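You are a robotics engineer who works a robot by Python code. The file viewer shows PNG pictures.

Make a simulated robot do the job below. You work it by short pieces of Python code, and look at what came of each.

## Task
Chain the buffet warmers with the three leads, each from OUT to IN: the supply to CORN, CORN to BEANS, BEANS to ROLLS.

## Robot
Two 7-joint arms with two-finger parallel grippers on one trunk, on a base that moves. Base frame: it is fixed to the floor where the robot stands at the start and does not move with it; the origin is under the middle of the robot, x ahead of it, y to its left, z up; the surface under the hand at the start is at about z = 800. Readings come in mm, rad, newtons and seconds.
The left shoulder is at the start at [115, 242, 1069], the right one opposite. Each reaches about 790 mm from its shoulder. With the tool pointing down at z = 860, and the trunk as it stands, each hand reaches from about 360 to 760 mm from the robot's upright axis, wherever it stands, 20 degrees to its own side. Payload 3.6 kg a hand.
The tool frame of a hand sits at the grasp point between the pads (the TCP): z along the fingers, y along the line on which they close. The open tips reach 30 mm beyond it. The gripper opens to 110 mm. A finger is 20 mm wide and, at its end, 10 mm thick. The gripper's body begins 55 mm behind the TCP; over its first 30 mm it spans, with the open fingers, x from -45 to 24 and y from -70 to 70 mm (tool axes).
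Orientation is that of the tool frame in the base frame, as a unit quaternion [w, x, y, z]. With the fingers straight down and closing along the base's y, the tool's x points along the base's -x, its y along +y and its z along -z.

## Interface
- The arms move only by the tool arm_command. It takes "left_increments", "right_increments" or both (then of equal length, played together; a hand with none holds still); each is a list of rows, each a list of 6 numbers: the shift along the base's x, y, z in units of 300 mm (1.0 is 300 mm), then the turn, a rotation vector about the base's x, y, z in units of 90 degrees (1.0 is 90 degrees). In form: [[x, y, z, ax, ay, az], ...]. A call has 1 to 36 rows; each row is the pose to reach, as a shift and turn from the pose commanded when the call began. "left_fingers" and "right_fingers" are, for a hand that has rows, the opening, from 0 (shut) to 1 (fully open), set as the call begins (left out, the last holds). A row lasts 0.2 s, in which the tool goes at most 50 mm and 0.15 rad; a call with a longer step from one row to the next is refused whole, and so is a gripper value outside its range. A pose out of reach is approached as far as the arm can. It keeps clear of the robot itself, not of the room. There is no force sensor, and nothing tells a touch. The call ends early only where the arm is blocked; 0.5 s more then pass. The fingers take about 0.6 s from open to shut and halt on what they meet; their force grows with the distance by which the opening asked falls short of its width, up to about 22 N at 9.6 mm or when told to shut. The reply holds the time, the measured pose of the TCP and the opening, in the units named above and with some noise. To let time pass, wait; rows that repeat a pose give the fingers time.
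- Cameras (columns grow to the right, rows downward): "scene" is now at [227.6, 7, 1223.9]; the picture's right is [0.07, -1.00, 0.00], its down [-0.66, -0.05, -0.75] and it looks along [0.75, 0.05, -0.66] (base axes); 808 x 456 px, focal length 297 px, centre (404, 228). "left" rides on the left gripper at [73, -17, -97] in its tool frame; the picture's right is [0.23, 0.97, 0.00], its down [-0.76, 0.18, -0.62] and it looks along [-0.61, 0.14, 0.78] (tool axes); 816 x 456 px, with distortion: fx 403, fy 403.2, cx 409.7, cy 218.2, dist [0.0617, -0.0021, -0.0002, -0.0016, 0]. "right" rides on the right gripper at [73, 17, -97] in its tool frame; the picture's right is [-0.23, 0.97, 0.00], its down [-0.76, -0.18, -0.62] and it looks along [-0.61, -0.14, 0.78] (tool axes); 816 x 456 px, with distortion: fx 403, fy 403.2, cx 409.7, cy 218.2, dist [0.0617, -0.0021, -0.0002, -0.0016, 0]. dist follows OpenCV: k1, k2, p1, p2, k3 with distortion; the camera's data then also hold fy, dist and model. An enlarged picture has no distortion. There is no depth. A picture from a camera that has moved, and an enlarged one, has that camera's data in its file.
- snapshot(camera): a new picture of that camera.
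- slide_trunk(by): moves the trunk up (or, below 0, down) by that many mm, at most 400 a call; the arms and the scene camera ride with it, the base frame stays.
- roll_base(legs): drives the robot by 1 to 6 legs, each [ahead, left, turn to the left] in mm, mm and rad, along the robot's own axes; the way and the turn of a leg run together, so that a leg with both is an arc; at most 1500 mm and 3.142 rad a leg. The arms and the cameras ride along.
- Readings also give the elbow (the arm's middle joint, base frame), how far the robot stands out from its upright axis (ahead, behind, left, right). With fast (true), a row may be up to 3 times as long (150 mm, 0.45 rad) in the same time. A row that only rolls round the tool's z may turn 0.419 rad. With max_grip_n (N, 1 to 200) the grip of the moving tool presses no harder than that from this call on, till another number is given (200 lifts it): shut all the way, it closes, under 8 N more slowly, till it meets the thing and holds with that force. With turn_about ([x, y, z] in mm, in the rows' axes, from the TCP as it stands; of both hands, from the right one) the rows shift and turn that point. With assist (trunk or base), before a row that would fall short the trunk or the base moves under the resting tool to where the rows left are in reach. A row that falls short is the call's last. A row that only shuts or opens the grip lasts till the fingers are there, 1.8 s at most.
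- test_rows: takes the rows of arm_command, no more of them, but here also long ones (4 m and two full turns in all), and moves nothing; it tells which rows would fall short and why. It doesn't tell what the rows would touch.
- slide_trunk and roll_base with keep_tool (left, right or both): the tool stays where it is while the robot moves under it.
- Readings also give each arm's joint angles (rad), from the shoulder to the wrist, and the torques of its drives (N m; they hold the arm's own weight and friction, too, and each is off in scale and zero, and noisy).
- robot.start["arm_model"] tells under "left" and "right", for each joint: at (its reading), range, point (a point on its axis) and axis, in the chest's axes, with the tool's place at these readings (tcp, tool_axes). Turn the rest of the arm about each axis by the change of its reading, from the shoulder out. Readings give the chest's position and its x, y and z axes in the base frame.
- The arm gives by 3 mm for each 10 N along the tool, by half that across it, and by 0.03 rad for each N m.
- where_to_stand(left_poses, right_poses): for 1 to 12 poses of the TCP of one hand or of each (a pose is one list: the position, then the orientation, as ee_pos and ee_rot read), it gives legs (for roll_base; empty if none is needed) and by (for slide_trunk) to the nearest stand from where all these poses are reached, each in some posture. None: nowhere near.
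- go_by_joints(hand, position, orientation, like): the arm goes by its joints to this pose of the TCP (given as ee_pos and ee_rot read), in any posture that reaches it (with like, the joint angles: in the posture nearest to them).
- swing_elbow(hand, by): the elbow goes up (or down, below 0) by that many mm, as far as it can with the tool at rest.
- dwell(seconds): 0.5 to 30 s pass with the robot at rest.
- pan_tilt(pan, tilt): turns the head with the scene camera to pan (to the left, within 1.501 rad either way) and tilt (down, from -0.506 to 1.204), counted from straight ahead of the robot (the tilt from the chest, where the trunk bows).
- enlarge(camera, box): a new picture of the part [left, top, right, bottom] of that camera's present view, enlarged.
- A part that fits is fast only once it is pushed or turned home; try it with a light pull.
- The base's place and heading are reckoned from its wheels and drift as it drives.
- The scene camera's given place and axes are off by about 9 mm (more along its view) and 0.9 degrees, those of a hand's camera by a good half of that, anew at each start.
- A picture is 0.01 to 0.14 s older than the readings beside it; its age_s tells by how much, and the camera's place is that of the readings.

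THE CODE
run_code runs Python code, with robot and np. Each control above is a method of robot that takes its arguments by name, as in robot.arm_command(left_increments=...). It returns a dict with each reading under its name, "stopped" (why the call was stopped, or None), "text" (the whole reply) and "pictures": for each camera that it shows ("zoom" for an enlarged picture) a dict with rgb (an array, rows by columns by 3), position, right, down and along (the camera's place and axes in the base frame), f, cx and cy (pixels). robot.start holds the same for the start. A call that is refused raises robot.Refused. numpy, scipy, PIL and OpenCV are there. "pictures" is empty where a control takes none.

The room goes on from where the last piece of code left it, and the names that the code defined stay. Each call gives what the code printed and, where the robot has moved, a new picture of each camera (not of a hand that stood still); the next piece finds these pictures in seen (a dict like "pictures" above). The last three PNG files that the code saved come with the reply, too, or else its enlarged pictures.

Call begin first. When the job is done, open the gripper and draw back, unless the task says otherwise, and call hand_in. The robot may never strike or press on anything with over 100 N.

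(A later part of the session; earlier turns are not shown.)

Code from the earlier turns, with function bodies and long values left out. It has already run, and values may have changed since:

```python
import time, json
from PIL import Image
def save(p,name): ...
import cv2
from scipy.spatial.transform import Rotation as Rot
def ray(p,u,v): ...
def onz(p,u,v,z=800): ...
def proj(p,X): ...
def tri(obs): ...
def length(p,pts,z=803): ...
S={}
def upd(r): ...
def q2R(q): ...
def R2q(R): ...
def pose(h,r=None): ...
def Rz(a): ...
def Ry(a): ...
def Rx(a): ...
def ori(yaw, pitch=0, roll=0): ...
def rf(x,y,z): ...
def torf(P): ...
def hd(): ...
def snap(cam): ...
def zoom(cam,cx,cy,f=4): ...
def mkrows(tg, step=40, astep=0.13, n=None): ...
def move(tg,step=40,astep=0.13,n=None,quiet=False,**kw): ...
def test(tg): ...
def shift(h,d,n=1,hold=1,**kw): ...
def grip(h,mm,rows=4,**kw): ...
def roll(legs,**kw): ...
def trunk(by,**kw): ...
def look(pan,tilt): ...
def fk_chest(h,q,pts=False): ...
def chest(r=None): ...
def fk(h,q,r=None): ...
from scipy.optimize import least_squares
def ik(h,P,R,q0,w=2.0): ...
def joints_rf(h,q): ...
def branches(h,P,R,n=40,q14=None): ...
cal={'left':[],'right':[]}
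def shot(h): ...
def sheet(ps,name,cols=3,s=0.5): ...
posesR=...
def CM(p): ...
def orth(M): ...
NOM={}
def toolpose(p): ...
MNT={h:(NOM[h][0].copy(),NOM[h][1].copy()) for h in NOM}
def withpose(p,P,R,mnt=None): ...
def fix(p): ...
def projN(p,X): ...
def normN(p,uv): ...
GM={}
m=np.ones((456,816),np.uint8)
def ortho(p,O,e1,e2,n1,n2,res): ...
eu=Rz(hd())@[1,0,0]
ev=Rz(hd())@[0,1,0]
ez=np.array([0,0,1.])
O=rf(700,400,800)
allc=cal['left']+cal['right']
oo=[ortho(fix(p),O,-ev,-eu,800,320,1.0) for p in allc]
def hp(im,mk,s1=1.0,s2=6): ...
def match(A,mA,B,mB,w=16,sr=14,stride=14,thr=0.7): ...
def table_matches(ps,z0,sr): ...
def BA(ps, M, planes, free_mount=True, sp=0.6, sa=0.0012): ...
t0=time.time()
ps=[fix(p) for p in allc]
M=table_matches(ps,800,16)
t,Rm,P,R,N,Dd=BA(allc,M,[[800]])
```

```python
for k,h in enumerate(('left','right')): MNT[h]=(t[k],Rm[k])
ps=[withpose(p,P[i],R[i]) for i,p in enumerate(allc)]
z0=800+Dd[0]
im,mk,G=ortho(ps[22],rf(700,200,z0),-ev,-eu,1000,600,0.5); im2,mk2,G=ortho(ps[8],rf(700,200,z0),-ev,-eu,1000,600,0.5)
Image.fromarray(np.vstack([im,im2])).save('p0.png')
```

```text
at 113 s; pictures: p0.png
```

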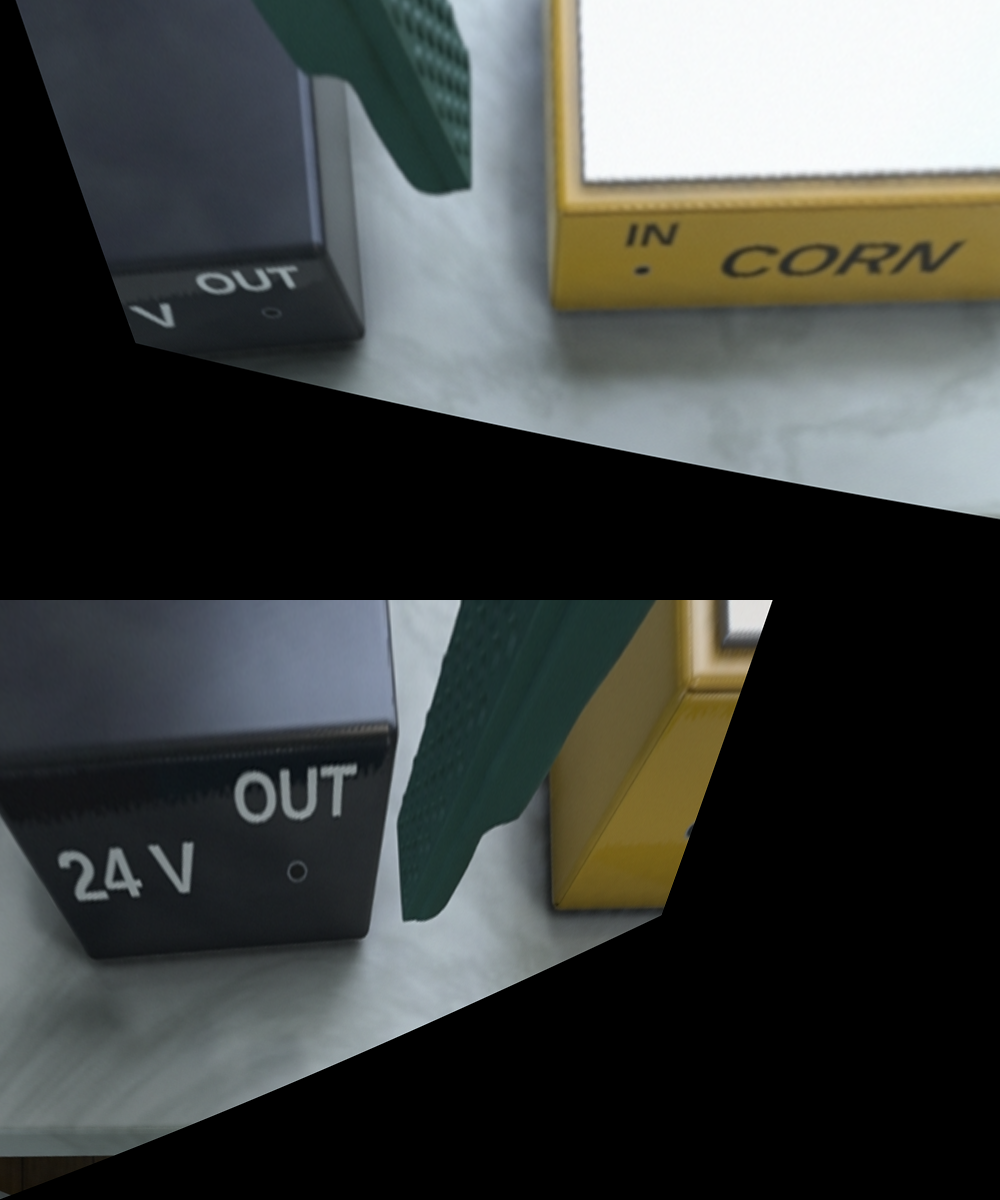

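```python
Oref=rf(550,0,800)
def face_matches(ps,k,yaw,d,c,half,sr=10,res=0.5,show=None):
    N=np.array([np.cos(yaw),np.sin(yaw),0]); e=np.array([np.sin(yaw),-np.cos(yaw),0])
    c=c+N*(d-(c-Oref)@N); O=np.array([c[0],c[1],872])-half*e; D={}; ims_=[]
    for i,p in enumerate(ps):
        v=(np.array([c[0],c[1],835])-p['position']); v/=np.linalg.norm(v)
        if v@N<0.35: continue
        im,mk,G=ortho(p,O,e,-ez,int(2*half/res),int(70/res),res)
        if mk.mean()<0.25: continue
        mk=cv2.erode(mk,np.ones((5,5),np.uint8)); a=hp(im,mk,1.2,8); D[i]=(a,mk); ims_.append(im*mk[...,None])
    M=[]
    for i in D:
        for j in D:
            if j<=i: continue
            m=match(*D[i],*D[j],w=18,sr=sr,stride=16,thr=0.85)
            if len(m)<2: continue
            Xa=O+m[:,[0]]*e*res-m[:,[1]]*ez*res; Xb=O+m[:,[2]]*e*res-m[:,[3]]*ez*res
            M.append((i,j,k,normN(ps[i],projN(ps[i],Xa)),normN(ps[j],projN(ps[j],Xb))))
    if show:
        while len(ims_)%3: ims_.append(ims_[0]*0)
        Image.fromarray(np.vstack([np.hstack(ims_[i:i+3]) for i in range(0,len(ims_),3)])).save(show)
    return M
ya=hd()+0.081; da=(rf(531,17,800)-Oref)@[np.cos(ya),np.sin(ya),0]
yb=hd()+0.018; db=(rf(545,-77,800)-Oref)@[np.cos(yb),np.sin(yb),0]
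M=table_matches(ps,z0,6)+face_matches(ps,1,ya,da,rf(525,85,800),68,show='p0.png')+face_matches(ps,2,yb,db,rf(547,-200,800),120,show='p1.png')
t,Rm,P,R,N,Dd=BA(allc,M,[[800],[ya,da],[yb,db]])
for k,h in enumerate(('left','right')): MNT[h]=(t[k],Rm[k])
ps=[withpose(p,P[i],R[i]) for i,p in enumerate(allc)]
print(np.arctan2(N[1:,1],N[1:,0])-hd(),da,db)
```

```text
n 7536 median px 0.2084546163905626 mount [[-4.843 -1.504 -1.758 -2.731 -4.256 -1.559]
 [ 3.702  6.484  7.269  3.354  7.528  2.136]] sd [0.515 0.526 0.789 1.266 1.635 1.317 0.444 0.452 0.771 0.793 1.38  1.322] pose sd [0.343 0.264 0.448 0.456 0.419 0.506] planes [[-0.001 -0.     1.   ]
 [ 0.962  0.275  0.   ]
 [ 0.976  0.218  0.   ]] [ -1.013 -21.411  -9.866]
[0.082 0.024] -17.56220982681798 -6.385115179082268
at 113 s; pictures: p0.png, p1.png
```

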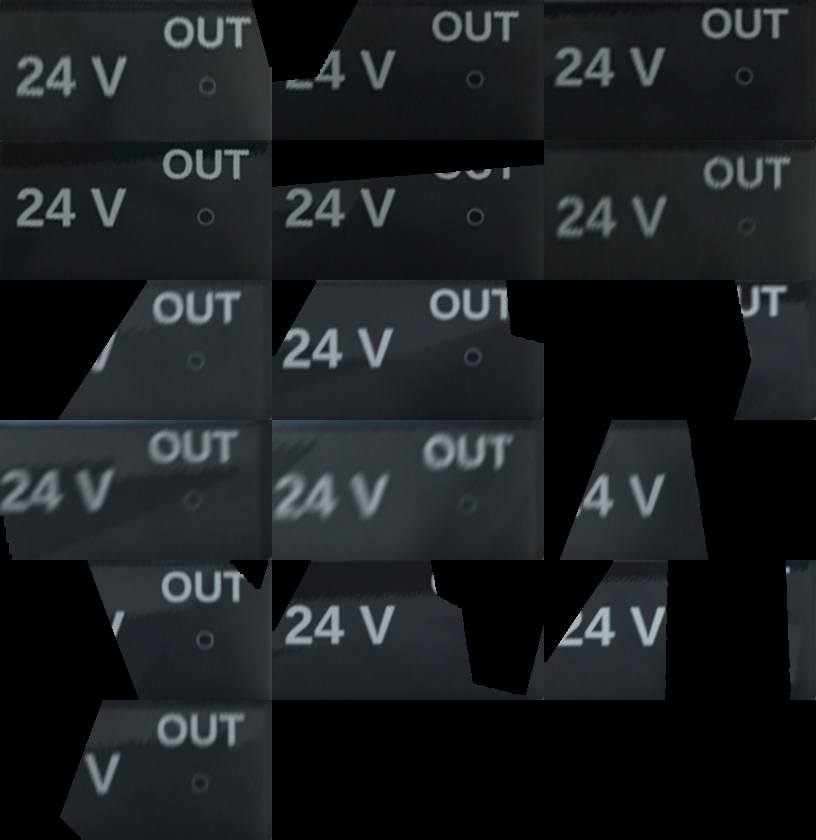

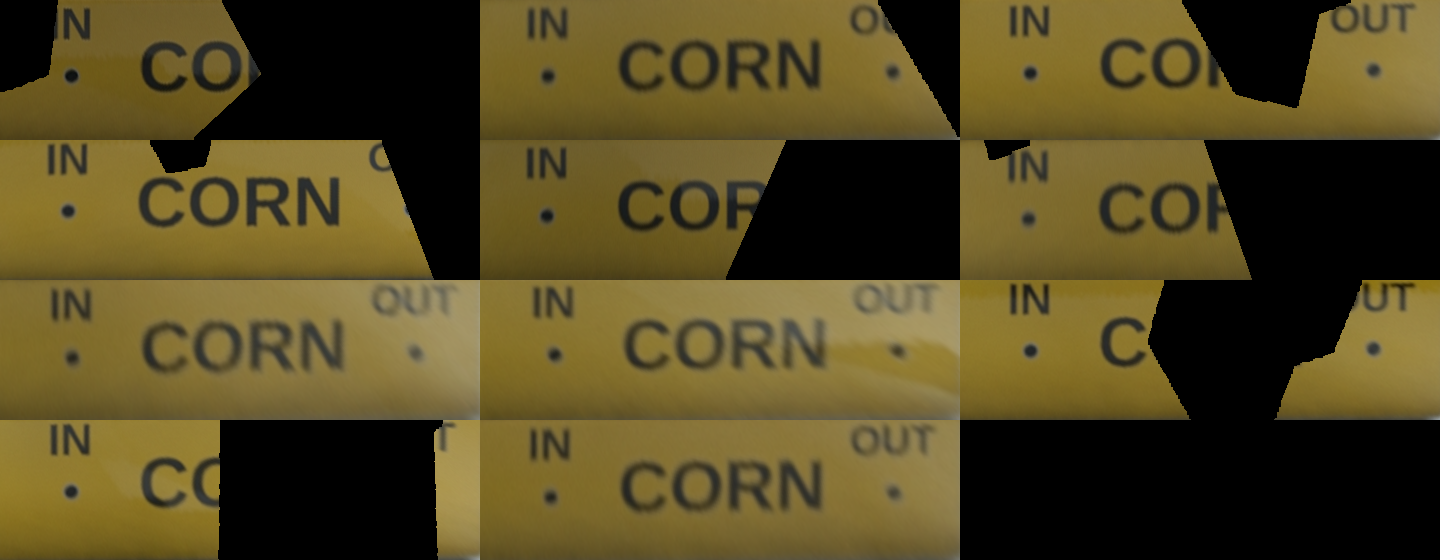

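```python
z0=800+Dd[0]; ya,yb=np.arctan2(N[1:,1],N[1:,0]); da,db=Dd[1:]
M=table_matches(ps,z0,5)+face_matches(ps,1,ya,da,rf(525,85,800),68,show='p0.png')+face_matches(ps,2,yb,db,rf(547,-200,800),120)
t,Rm,P,R,N,Dd=BA(allc,M,[[800],[ya,da],[yb,db]])
for k,h in enumerate(('left','right')): MNT[h]=(t[k],Rm[k])
ps=[withpose(p,P[i],R[i]) for i,p in enumerate(allc)]
z0=800+Dd[0]; ya,yb=np.arctan2(N[1:,1],N[1:,0]); da,db=Dd[1:]
print(ya-hd(),yb-hd(),z0,MNT)
def intool(p): return withpose(p,np.zeros(3),np.eye(3))
def draw(p,pts,col=(255,0,0),im=None,s=1,r=3):
    if im is None: im=cv2.resize(np.asarray(p['rgb']).astype(np.uint8),None,fx=s,fy=s,interpolation=cv2.INTER_CUBIC)
    for X in pts:
        u=(projN(p,np.array(X,float))+0.5)*s-0.5
        if np.abs(u).max()<5000: cv2.circle(im,(int(u[0]*16),int(u[1]*16)),r*16,col,1,cv2.LINE_AA,4)
    return im
out=[]
for h in ('left','right'):
    p=intool(cal[h][0]); out.append(draw(p,[(x,y,zz) for x in(-10,10) for y in(-55,55) for zz in (30,10,-10)]+[(10,65,30),(10,-65,30)],s=2)[:600])
Image.fromarray(np.vstack(out)).save('p1.png')
import pickle; pickle.dump((NOM,MNT),open('mnt.pkl','wb'))
```

```text
n 7425 median px 0.2068910364072121 mount [[-4.775 -1.567 -1.646 -3.08  -4.17  -1.506]
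 [ 3.641  6.504  7.243  3.62   7.376  2.23 ]] sd [0.518 0.532 0.79  1.279 1.651 1.317 0.443 0.451 0.771 0.786 1.377 1.319] pose sd [0.344 0.27  0.452 0.463 0.432 0.5  ] planes [[-0.001 -0.     1.   ]
 [ 0.962  0.274  0.   ]
 [ 0.976  0.218  0.   ]] [ -1.047 -21.493  -9.988]
0.08187022713879538 0.024224768133978142 798.953327968754 {'left': (array([ 68.125, -18.567, -98.546]), array([[ 0.226, -0.759, -0.61 ],
       [ 0.974,  0.179,  0.138],
       [ 0.004, -0.626,  0.78 ]])), 'right': (array([ 76.541,  23.104, -89.757]), array([[-0.224, -0.764, -0.606],
       [ 0.975, -0.179, -0.134],
       [-0.006, -0.62 ,  0.784]]))}
at 113 s; pictures: p0.png, p1.png
```

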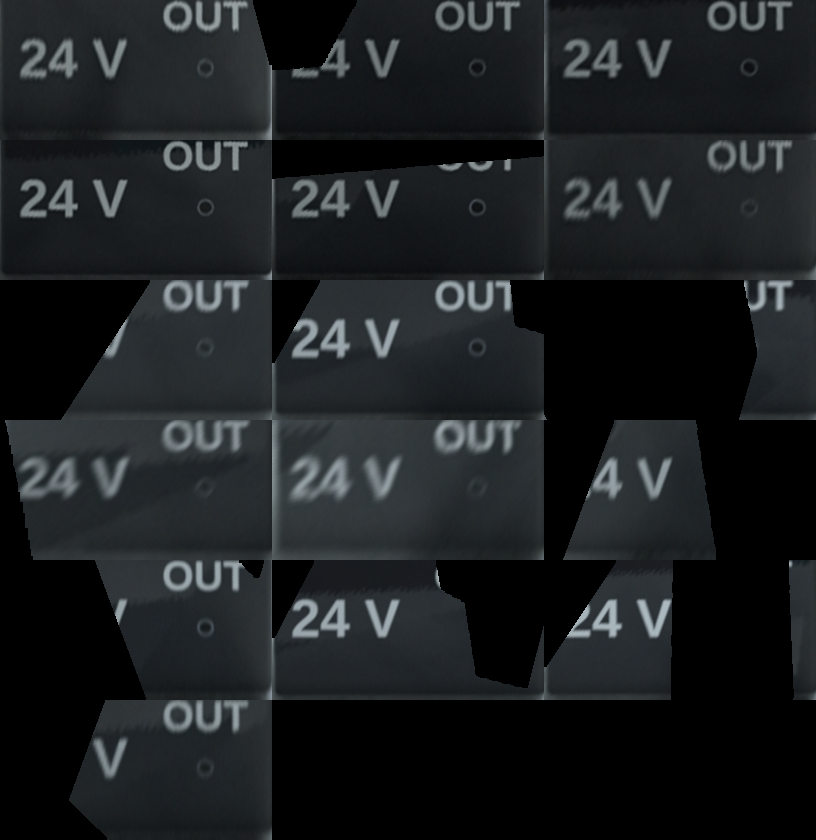

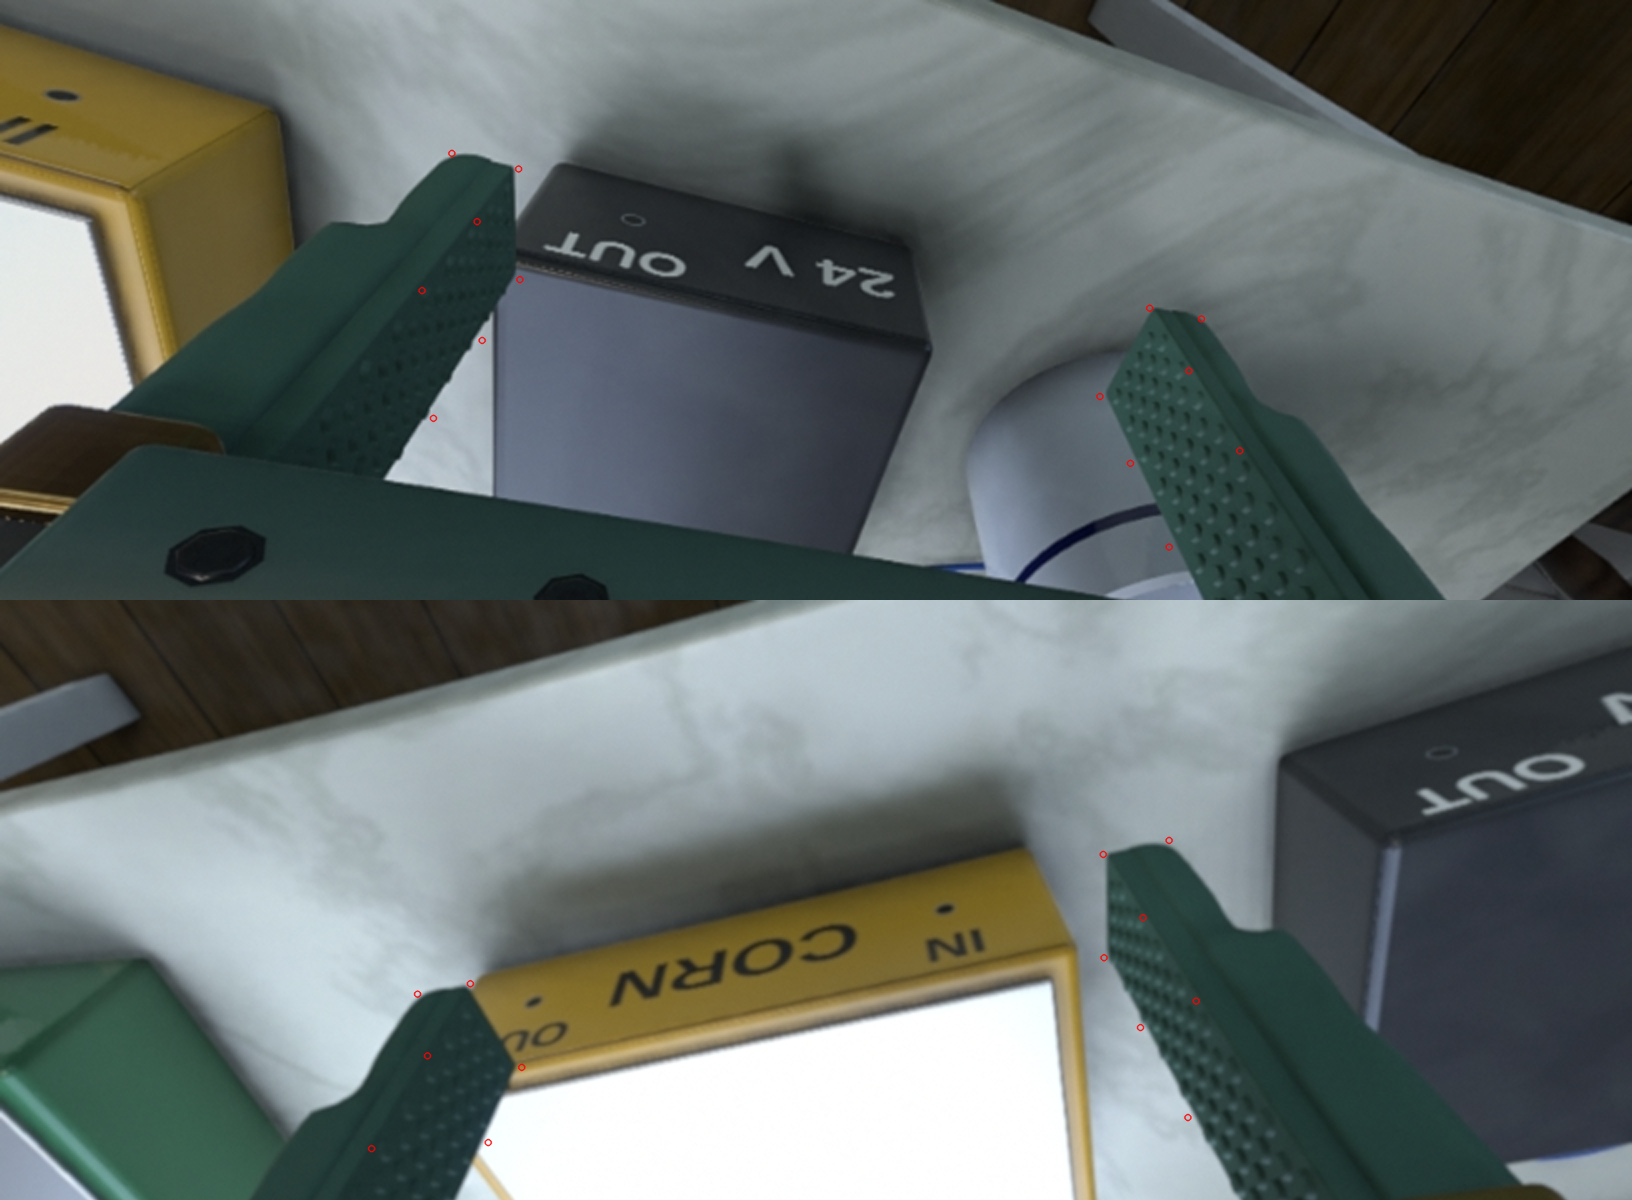

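```python
def facept(yaw,d,c,half,u,v,res=0.5):
    N=np.array([np.cos(yaw),np.sin(yaw),0]); e=np.array([np.sin(yaw),-np.cos(yaw),0])
    c=c+N*(d-(c-Oref)@N); return np.array([c[0],c[1],872])-half*e+u*res*e-v*res*ez
SOCK={'supOUT':(facept(ya,da,rf(525,85,800),68,205,67.5),ya),'cornIN':(facept(yb,db,rf(547,-200,800),120,70,68),yb),'cornOUT':(facept(yb,db,rf(547,-200,800),120,408,68),yb)}
for k,(X,y) in SOCK.items(): print(k,X,torf(X),y)
STAND0=list(S['robot x, y, heading'])
pL=fix(shot('left'))
for uv in [(386,202),(406,203),(384,227),(404,228)]: print(torf(onz(pL,*uv,z=806)))
move({'right':(rf(450,-200,1120),ori(hd()+0.5)),'left':(rf(460,230,1100),ori(hd()+0.5))})
roll([[0,380,0]])
```

```text
supOUT [ 149.565 1666.371  838.25 ] [524.305  50.327 838.25 ] 0.2778702271387954
cornIN [ 199.915 1507.735  838.   ] [ 542.797 -115.077  838.   ] 0.22022476813397815
cornOUT [ 236.833 1342.816  838.   ] [ 546.891 -284.027  838.   ] 0.22022476813397815
[645.295 410.357 806.   ]
[634.408 431.988 806.   ]
[681.425 426.775 806.   ]
[670.069 449.547 806.   ]
right rf [ 448.678 -199.295 1116.5  ] err [-1.434  0.434 -3.5  ] 0.0045 open 110.1 q [2.545, 0.749, -1.913, 1.871, 2.78, -1.965, 1.183] elb [ 281.797 -433.887 1281.5  ]
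left rf [ 459.61   230.607 1099.4  ] err [-0.501  0.52  -0.6  ] 0.0044 open 110.1 q [2.297, 0.857, -1.66, 1.873, -1.929, 2.183, -2.37] elb [ 294.142  459.107 1224.   ]
base [-431.9, 1892.4, 0.187] None [517.0, 324.0, 526.0, 505.0]
at 118 s; pictures: scene, right, left
```

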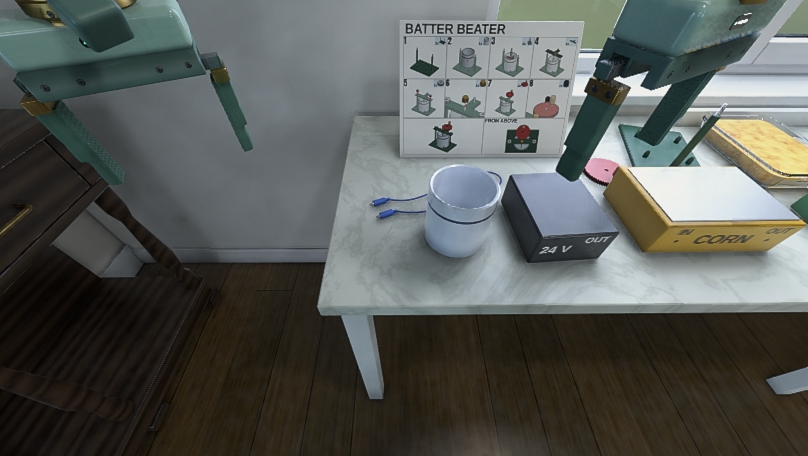

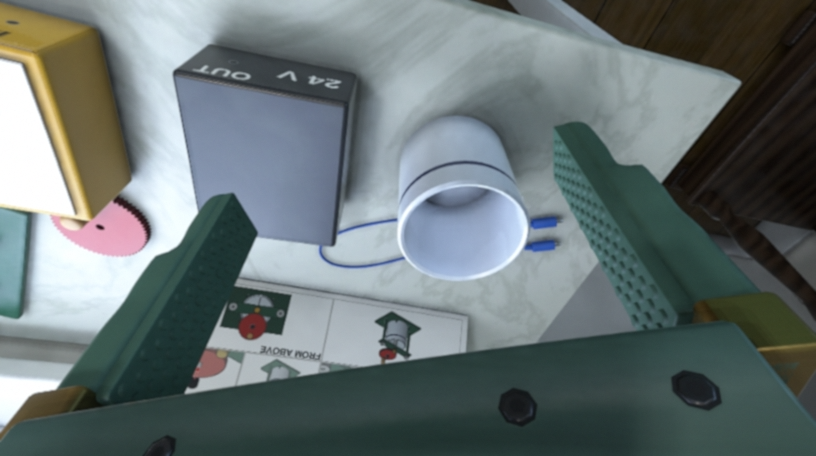

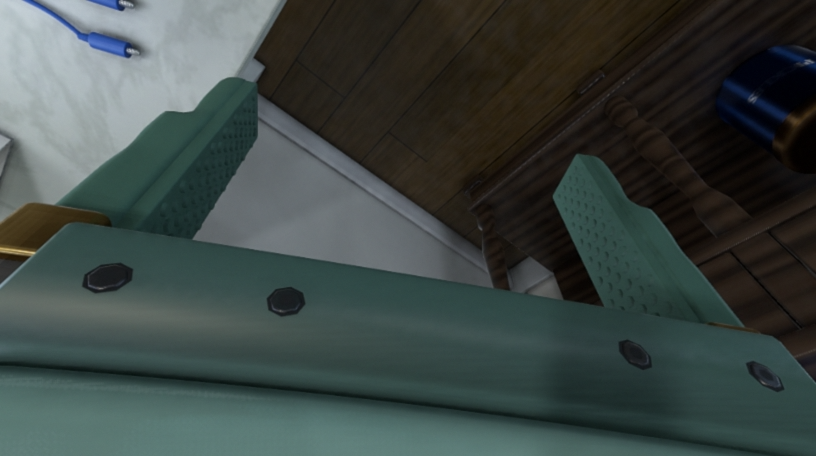

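```python
pR0=fix(shot('right'))
move({'left':(rf(430,330,1120),ori(hd()+1.2)),'right':(rf(560,-60,1060),ori(hd()+1.5))})
pR1=fix(shot('right'))
sc=snap('scene')
```

```text
left rf [ 430.2    332.416 1120.6  ] err [-0.253  2.311  0.6  ] 0.0032 open 110.1 q [2.438, 1.124, -1.731, 1.897, -2.07, 2.405, -2.042] elb [ 223.524  509.527 1212.9  ]
right rf [ 560.223  -57.25  1061.1  ] err [-0.292  2.643  1.1  ] 0.0025 open 110.1 q [2.093, 0.244, -1.614, 1.271, 2.555, -2.084, 0.251] elb [ 389.647 -290.708 1205.7  ]
at 121 s; pictures: scene, right, left
```

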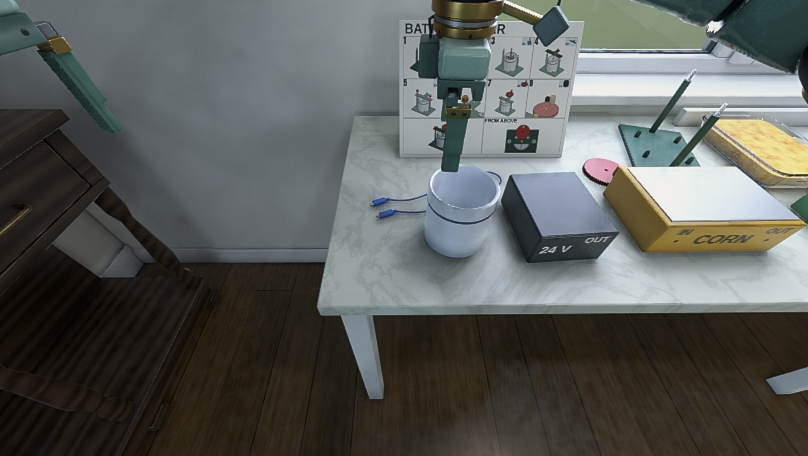

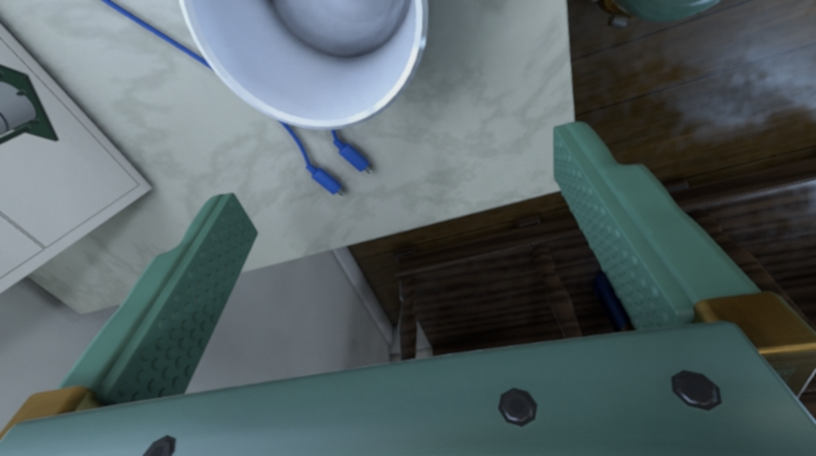

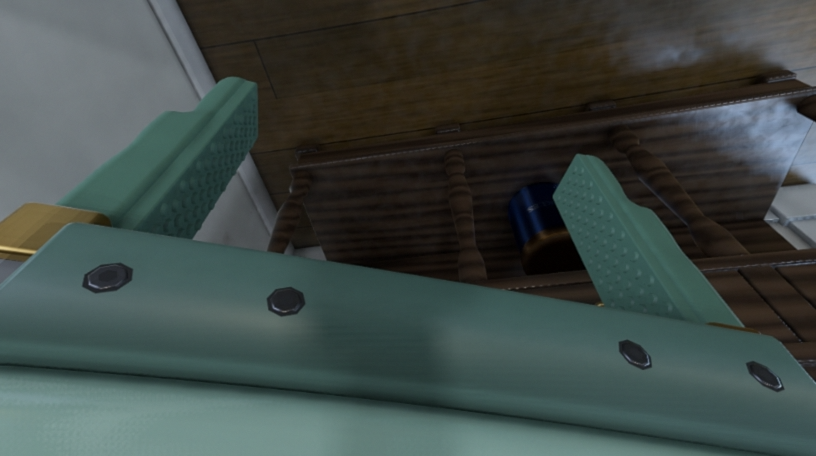

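```python
rimA=[(397,228),(410,199),(463,181),(515,199),(528,232),(510,265),(465,279),(418,263)]
rimB=[(181,3),(200,56),(250,106),(320,128),(385,108),(418,60),(425,10)]
def f(x):
    return [np.linalg.norm(onz(p,*uv,z=x[2])[:2]-x[:2])-x[3] for p,L in((pR0,rimA),(pR1,rimB)) for uv in L]
s=least_squares(f,[*rf(570,-90,0)[:2],920,65]); POT=s.x; print(torf(s.x[:3]),s.x[3],s.fun)
for uv in [(341,147),(366,168),(372,172),(314,171),(338,191),(343,195),(150,188)]: print(uv,torf(onz(pR1,*uv,z=806)))
zz=zoom('scene',490,70,3)
test({'right':(rf(676,55,835),ori(hd()+2.04))})
```

```text
[ 595.658 -100.047  921.191] 61.091565584186476 [ 1.395  3.475 -1.394 -2.994 -1.346  2.899 -0.121 -4.798 -0.886  1.398  0.806 -0.289  0.652  0.659  0.544]
(341, 147) [646.26   26.183 806.   ]
(366, 168) [631.938  54.834 806.   ]
(372, 172) [627.9    60.924 806.   ]
(314, 171) [682.285  42.86  806.   ]
(338, 191) [669.326  71.975 806.   ]
(343, 195) [666.407  78.143 806.   ]
(150, 188) [845.527  13.716 806.   ]
right hand would fall short: row 4, 5 (row 4: the arm is stretched; short by 31.0 mm and 0.052 rad; the last pose is in reach with the trunk moved by -150.0 mm; with assist the robot looks for a place from which the rows are in reach)
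at 121 s; pictures: scene, 143_zoom.png
```

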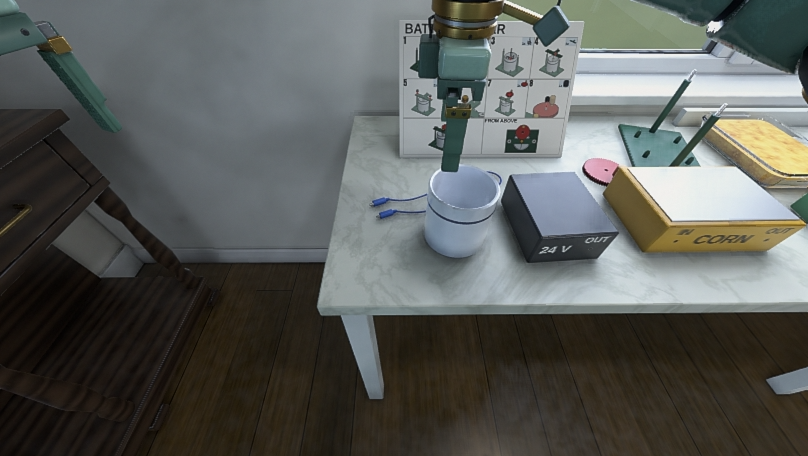

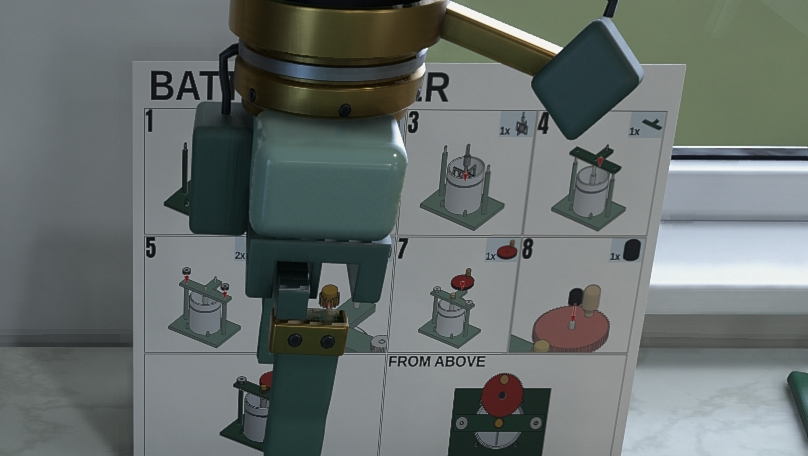

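```python
FAR=(onz(pR1,314,171,806)+onz(pR1,338,191,806))/2; NEAR=(onz(pR1,341,147,806)+onz(pR1,366,168,806))/2
yawB=hd()+np.radians(115.5)
move({'right':(rf(540,-80,1150),ori(hd()+1.5)),'left':(rf(470,330,1200),ori(hd()+1.4))},quiet=True)
roll([[25,70,0]])
trunk(-90)
print(torf(FAR),torf(NEAR))
test({'right':(FAR+[0,0,25],ori(yawB))})
move({'right':(FAR+[0,0,220],ori(yawB))},right_fingers=0.5)
move({'right':(FAR+[0,0,130],ori(yawB))})
pR2=fix(shot('right'))
print(projN(pR2,FAR),projN(pR2,NEAR))
```

```text
base [-424.8, 1967.2, 0.192] None [612.0, 316.0, 543.0, 367.0]
trunk [-144.0, 619.0] None [610.0, 316.0, 557.0, 389.0] [ 116.632   -3.725 1029.4  ]
[655.057 -17.973 806.   ] [618.266 -34.698 806.   ]
every row is in reach
right rf [ 653.525  -17.733 1025.   ] err [-1.449 -0.057 -1.   ] 0.0046 open 55.3 q [2.225, -0.176, -1.475, 0.442, 2.599, -2.407, -0.44] elb [ 423.528 -161.69  1127.7  ]
right rf [658.122 -15.571 935.9  ] err [ 2.651  3.043 -0.1  ] 0.0045 open 55.3 q [2.053, -0.042, -1.484, 0.757, 2.37, -2.162, -0.443] elb [ 441.516 -202.268 1075.8  ]
[405.071  83.629] [479.191  67.067]
at 128 s; pictures: scene, right, left
```

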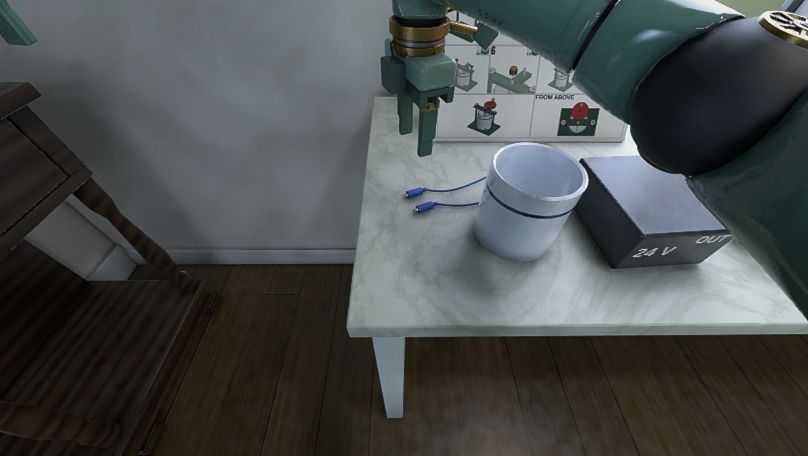

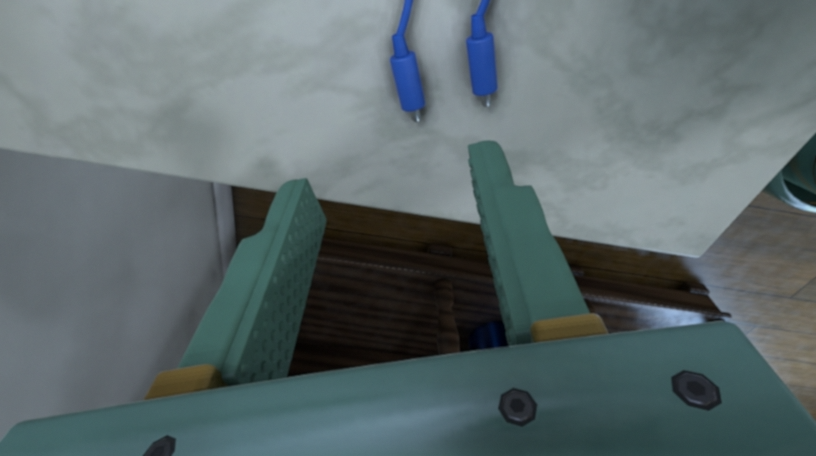

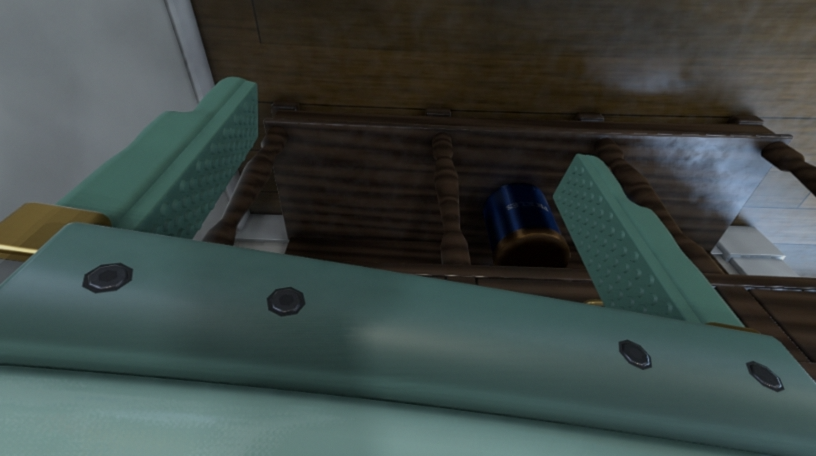

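```python
def zshot(h,X,f=4,ref=None):
    p=ref or fix(shot(h)); u=projN(p,np.array(X,float))
    q=zoom(h,u[0],u[1],f); q['S']=p['S']; q['cam']=h
    return withpose(q,p['TP'],p['TR'])
zA=zshot('right',(FAR+NEAR)/2,3.5,pR2); save(zA,'p0.png')
print({k:v for k,v in zA.items() if k in('f','fy','cx','cy','dist')})
move({'right':(FAR+[0,0,65],ori(yawB))},right_fingers=38/110)
pR3=fix(shot('right'))
zB=zshot('right',FAR,3.5,pR3); save(zB,'p1.png')
```

```text
{'f': 1421.9, 'cx': 297.1, 'cy': 722.3}
right rf [654.752 -19.805 870.9  ] err [ 0.151 -1.757 -0.1  ] 0.0049 open 38.1 q [1.955, 0.024, -1.541, 0.908, 2.255, -1.998, -0.461] elb [ 449.552 -223.288 1038.7  ]
at 130 s; pictures: scene, right, p0.png, p1.png
```

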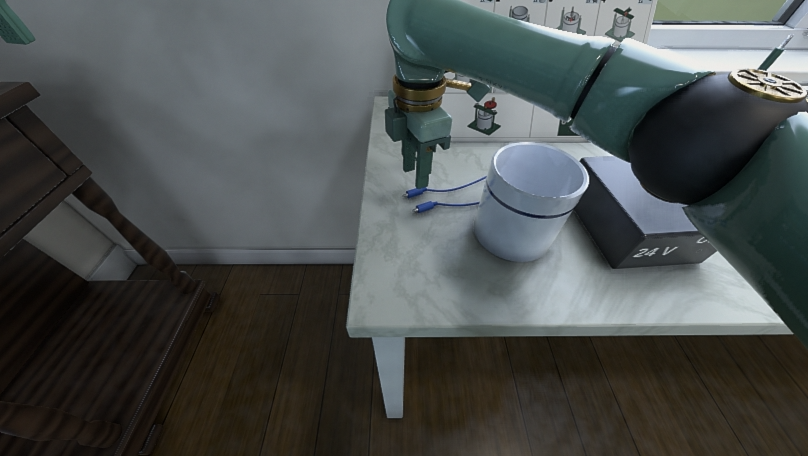

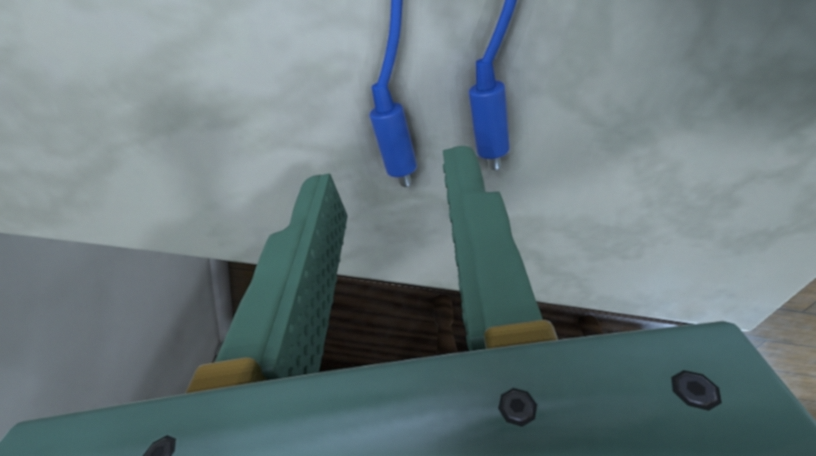

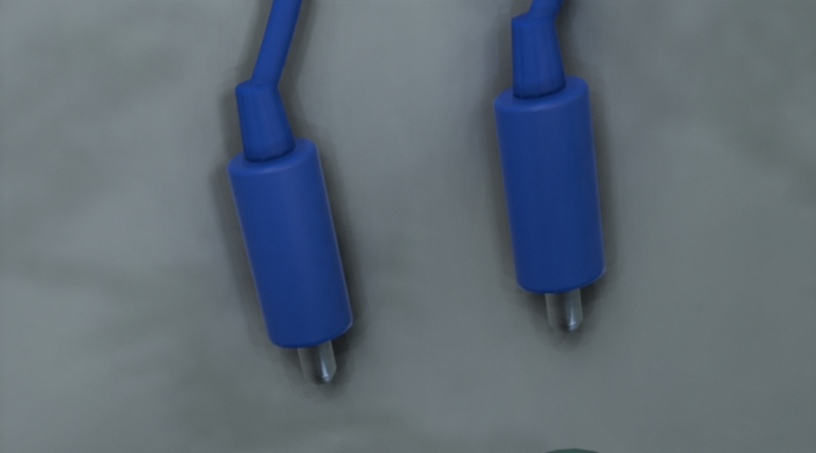

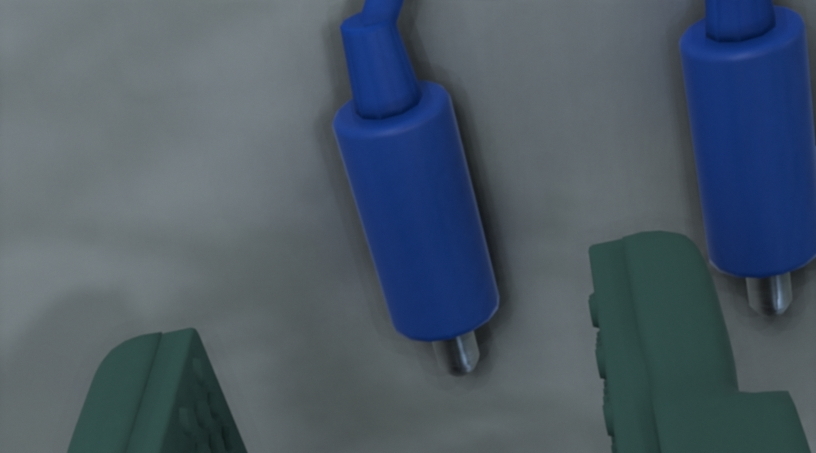

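```python
from scipy.spatial import ConvexHull
def axv(yaw,pit=0): return np.array([np.cos(yaw)*np.cos(pit),np.sin(yaw)*np.cos(pit),np.sin(pit)])
TH=np.linspace(0,2*np.pi,72,endpoint=False)
def rev(F,a,prof):
    b=np.cross(a,[0.1,0.2,1]);b/=np.linalg.norm(b);c=np.cross(a,b)
    return np.vstack([F+s*a+r*(np.cos(TH)[:,None]*b+np.sin(TH)[:,None]*c) for s,r in prof])
def bodyprof(L,Rb,e=1.0): return [(-e+e*np.sin(t),Rb-e+e*np.cos(t)) for t in np.linspace(0,np.pi/2,4)]+[(-L+e-e*np.sin(t),Rb-e+e*np.cos(t)) for t in np.linspace(0,np.pi/2,4)]
def pinprof(Lp,rp): return [(0,rp)]+[(Lp-rp+rp*np.sin(t),rp*np.cos(t)+1e-3) for t in np.linspace(0,np.pi/2,7)]
def sdist(p,X,uv):
    H=ConvexHull(projN(p,X)); return (np.asarray(uv,float)@H.equations[:,:2].T+H.equations[:,2]).max(1)
def outline(im,p,X,col=(255,0,0)):
    u=projN(p,X); H=ConvexHull(u); cv2.polylines(im,[np.round(u[H.vertices]*16).astype(np.int32)],True,col,1,cv2.LINE_AA,4); return im
def colmask(p,col):
    im=cv2.GaussianBlur(np.asarray(p['rgb']).astype(np.float32),(0,0),0.8)+3; r,g,b=im[...,0],im[...,1],im[...,2]
    if col=='blue': return (b/(r+g)>0.82)
    if col=='orange': return (r/(g+b)>0.85)
def contour(mask):
    cs,_=cv2.findContours(mask.astype(np.uint8),cv2.RETR_LIST,cv2.CHAIN_APPROX_NONE)
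    c=np.vstack([c[:,0] for c in cs if len(c)>60]).astype(float)
    return c[(c[:,0]>2)&(c[:,1]>2)&(c[:,0]<mask.shape[1]-3)&(c[:,1]<mask.shape[0]-3)]
PL=dict(L=30.,Rb=7.,Lp=10.,rp=2.75)
def plug_overlay(p,F,a,im=None):
    if im is None: im=np.ascontiguousarray(np.clip(255*(np.asarray(p['rgb'])/255.)**0.7,0,255).astype(np.uint8))
    outline(im,p,rev(F,a,bodyprof(PL['L'],PL['Rb']))); outline(im,p,rev(F,a,pinprof(PL['Lp'],PL['rp'])),(0,255,0)); return im
cs=[contour(colmask(q,'blue')) for q in (zA,zB)]
x=np.r_[(FAR+15*axv(yawB))[:2],yawB,30,7]
for gate in (25,10,4,3):
    def mdl(x): return rev(np.array([x[0],x[1],z0+x[4]]),axv(x[2]),bodyprof(x[3],x[4]))
    sel=[c[np.abs(sdist(q,mdl(x),c))<gate] for q,c in zip((zA,zB),cs)]
    def f(y): return np.r_[sdist(zA,mdl(y[:5])+[y[5],y[6],0],sel[0])+0.5,sdist(zB,mdl(y[:5]),sel[1])+0.5]
    s=least_squares(f,np.r_[x,0,0],loss='soft_l1'); x=s.x[:5]; print(s.x,np.median(np.abs(s.fun)),len(s.fun))
PL['L'],PL['Rb']=x[3:5]; F=np.array([x[0],x[1],z0+x[4]]); a=axv(x[2])
Image.fromarray(np.vstack([plug_overlay(zB,F,a),plug_overlay(zA,F+[s.x[5],s.x[6],0],a)])).save('p0.png')
print(np.degrees(x[2]-hd()))
```

```text
[ 212.468 2084.086    2.194   29.263    6.845   -0.348    0.284] 0.3304526731657802 1153
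[ 212.478 2084.07     2.194   28.926    6.849   -0.369    0.316] 0.3154020705011362 1120
[ 212.47  2084.079    2.194   28.869    6.851   -0.346    0.285] 0.29342115160386584 1055
[ 212.473 2084.077    2.194   28.847    6.851   -0.323    0.258] 0.28511878190954576 1027
114.7026693649507
at 130 s; pictures: p0.png
```

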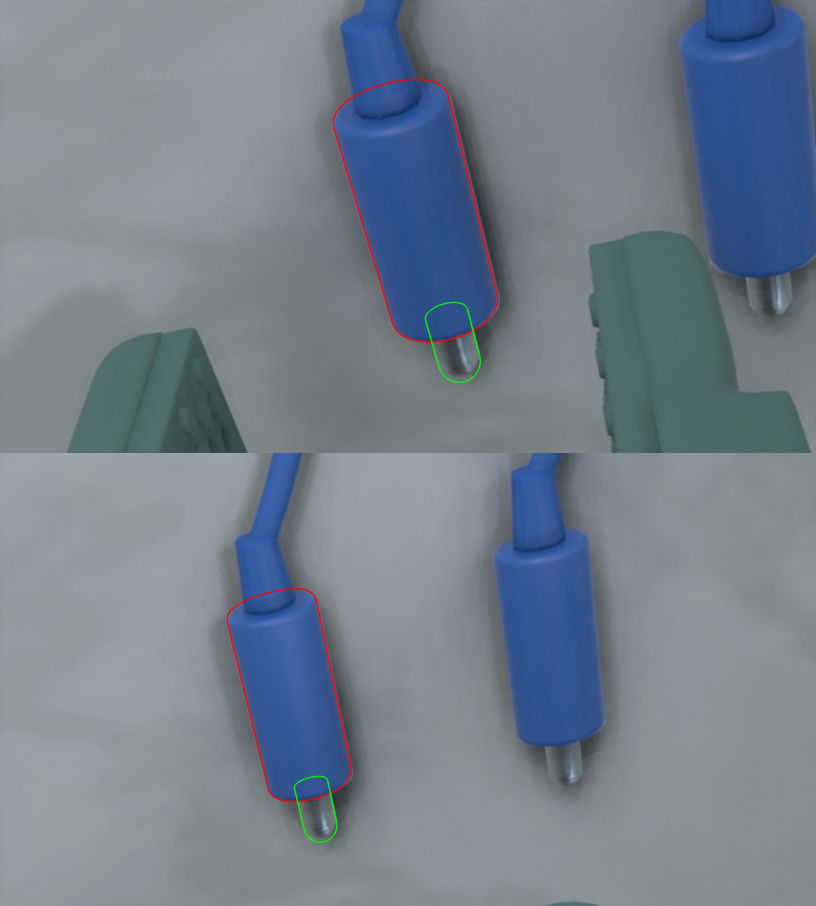

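```python
PL['Lp']=9.5
def rel(h,dp,w=(0,0,0),step=15,hold=2,**kw):
    dp=np.array(dp,float); w=np.array(w,float)
    N=max(1,int(np.ceil(np.linalg.norm(dp)/step)),int(np.ceil(np.linalg.norm(w)/0.1)))
    rows=[[*map(float,dp*i/N/300),*map(float,w*i/N/(np.pi/2))] for i in range(1,N+1)]; rows+=[rows[-1]]*hold
    r=upd(robot.arm_command(**{h+'_increments':rows},**kw))
    if r['stopped']: print('STOPPED',r['stopped'])
    return r
def goto(p,P,R=None,**kw):
    return rel(p['cam'],P-p['TP'],(0,0,0) if R is None else Rot.from_matrix(R@p['TR'].T).as_rotvec(),**kw)
def fit_table_plug(q,col,F0,yaw0,gates=(25,10,4,3),c=None):
    if c is None: c=contour(colmask(q,col))
    x=np.r_[F0[:2],yaw0]
    def mdl(x): return rev(np.array([x[0],x[1],z0+PL['Rb']]),axv(x[2]),bodyprof(PL['L'],PL['Rb']))
    for gate in gates:
        sel=c[np.abs(sdist(q,mdl(x),c))<gate]
        s=least_squares(lambda y:sdist(q,mdl(y),sel)+0.5,x,loss='soft_l1'); x=s.x
    print('fit',torf([x[0],x[1],0])[:2],np.degrees(x[2]-hd()),np.median(np.abs(s.fun)),len(sel))
    return np.array([x[0],x[1],z0+PL['Rb']]),x[2]
yawF=x[2]
goto(pR3,F-15.5*a+[0,0,36],ori(yawF))
p=fix(shot('right')); q=zshot('right',F-10*a,3,p)
F,yawF=fit_table_plug(q,'blue',F,yawF); a=axv(yawF)
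print(p['TP'],p['TR'].T@(F-p['TP']),p['TR'].T@a,p['TR'][:,2])
Image.fromarray(plug_overlay(q,F,a)).save('p0.png')
```

```text
fit [647.884  -6.484] 114.64514033605869 0.30057284631957515 558
[ 222.259 2071.537  841.881] [-15.778   0.641  36.139] [-1.    -0.009  0.004] [-0.001  0.005 -1.   ]
at 131 s; pictures: scene, right, p0.png
```

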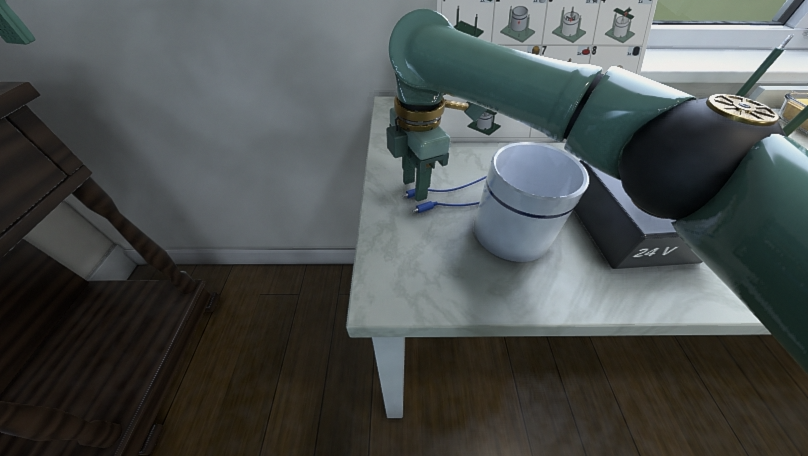

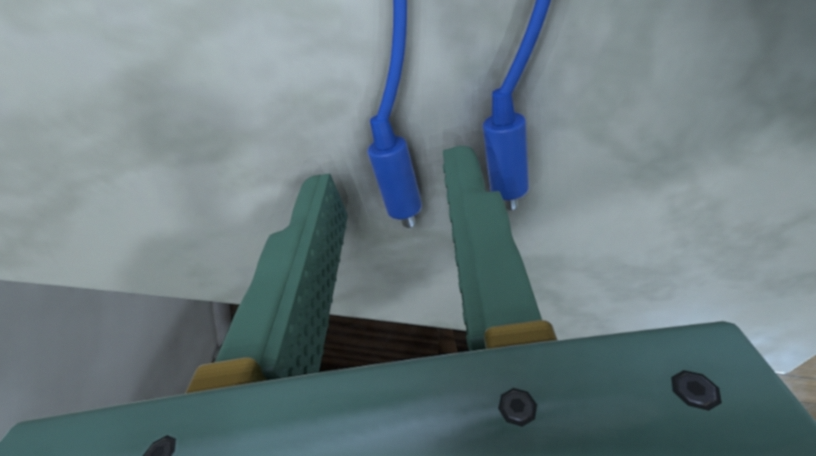

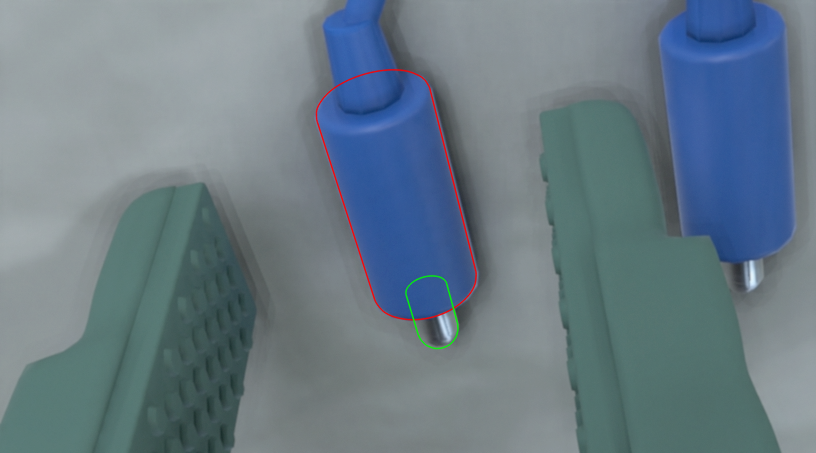

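```python
goto(p,F-15.5*a+[0,0,24.7],ori(yawF))
p=fix(shot('right')); q=zshot('right',F-10*a,3,p)
F,yawF=fit_table_plug(q,'blue',F,yawF); a=axv(yawF)
print(p['TP'],p['TR'].T@(F-p['TP']),p['TR'].T@a)
im0=plug_overlay(q,F,a)
grip('right',0,rows=6,max_grip_n=22)
rel('right',[0,0,25])
p=fix(shot('right')); Ft=np.array([-15.5,0,24.7]); q=zshot('right',p['TP']+p['TR']@(Ft+[8,0,0]),3,p)
Image.fromarray(np.vstack([im0,plug_overlay(intool(q),Ft,np.array([-1.,0,0]))])).save('p0.png'); print(S['right_opening'])
```

```text
fit [648.209  -6.753] 114.70794852392679 0.40442114986868205 583
[ 221.381 2070.692  830.181] [-15.713  -0.713  24.375] [-1.     0.001 -0.   ]
right opening 12.6
12.6
at 135 s; pictures: scene, right, p0.png
```

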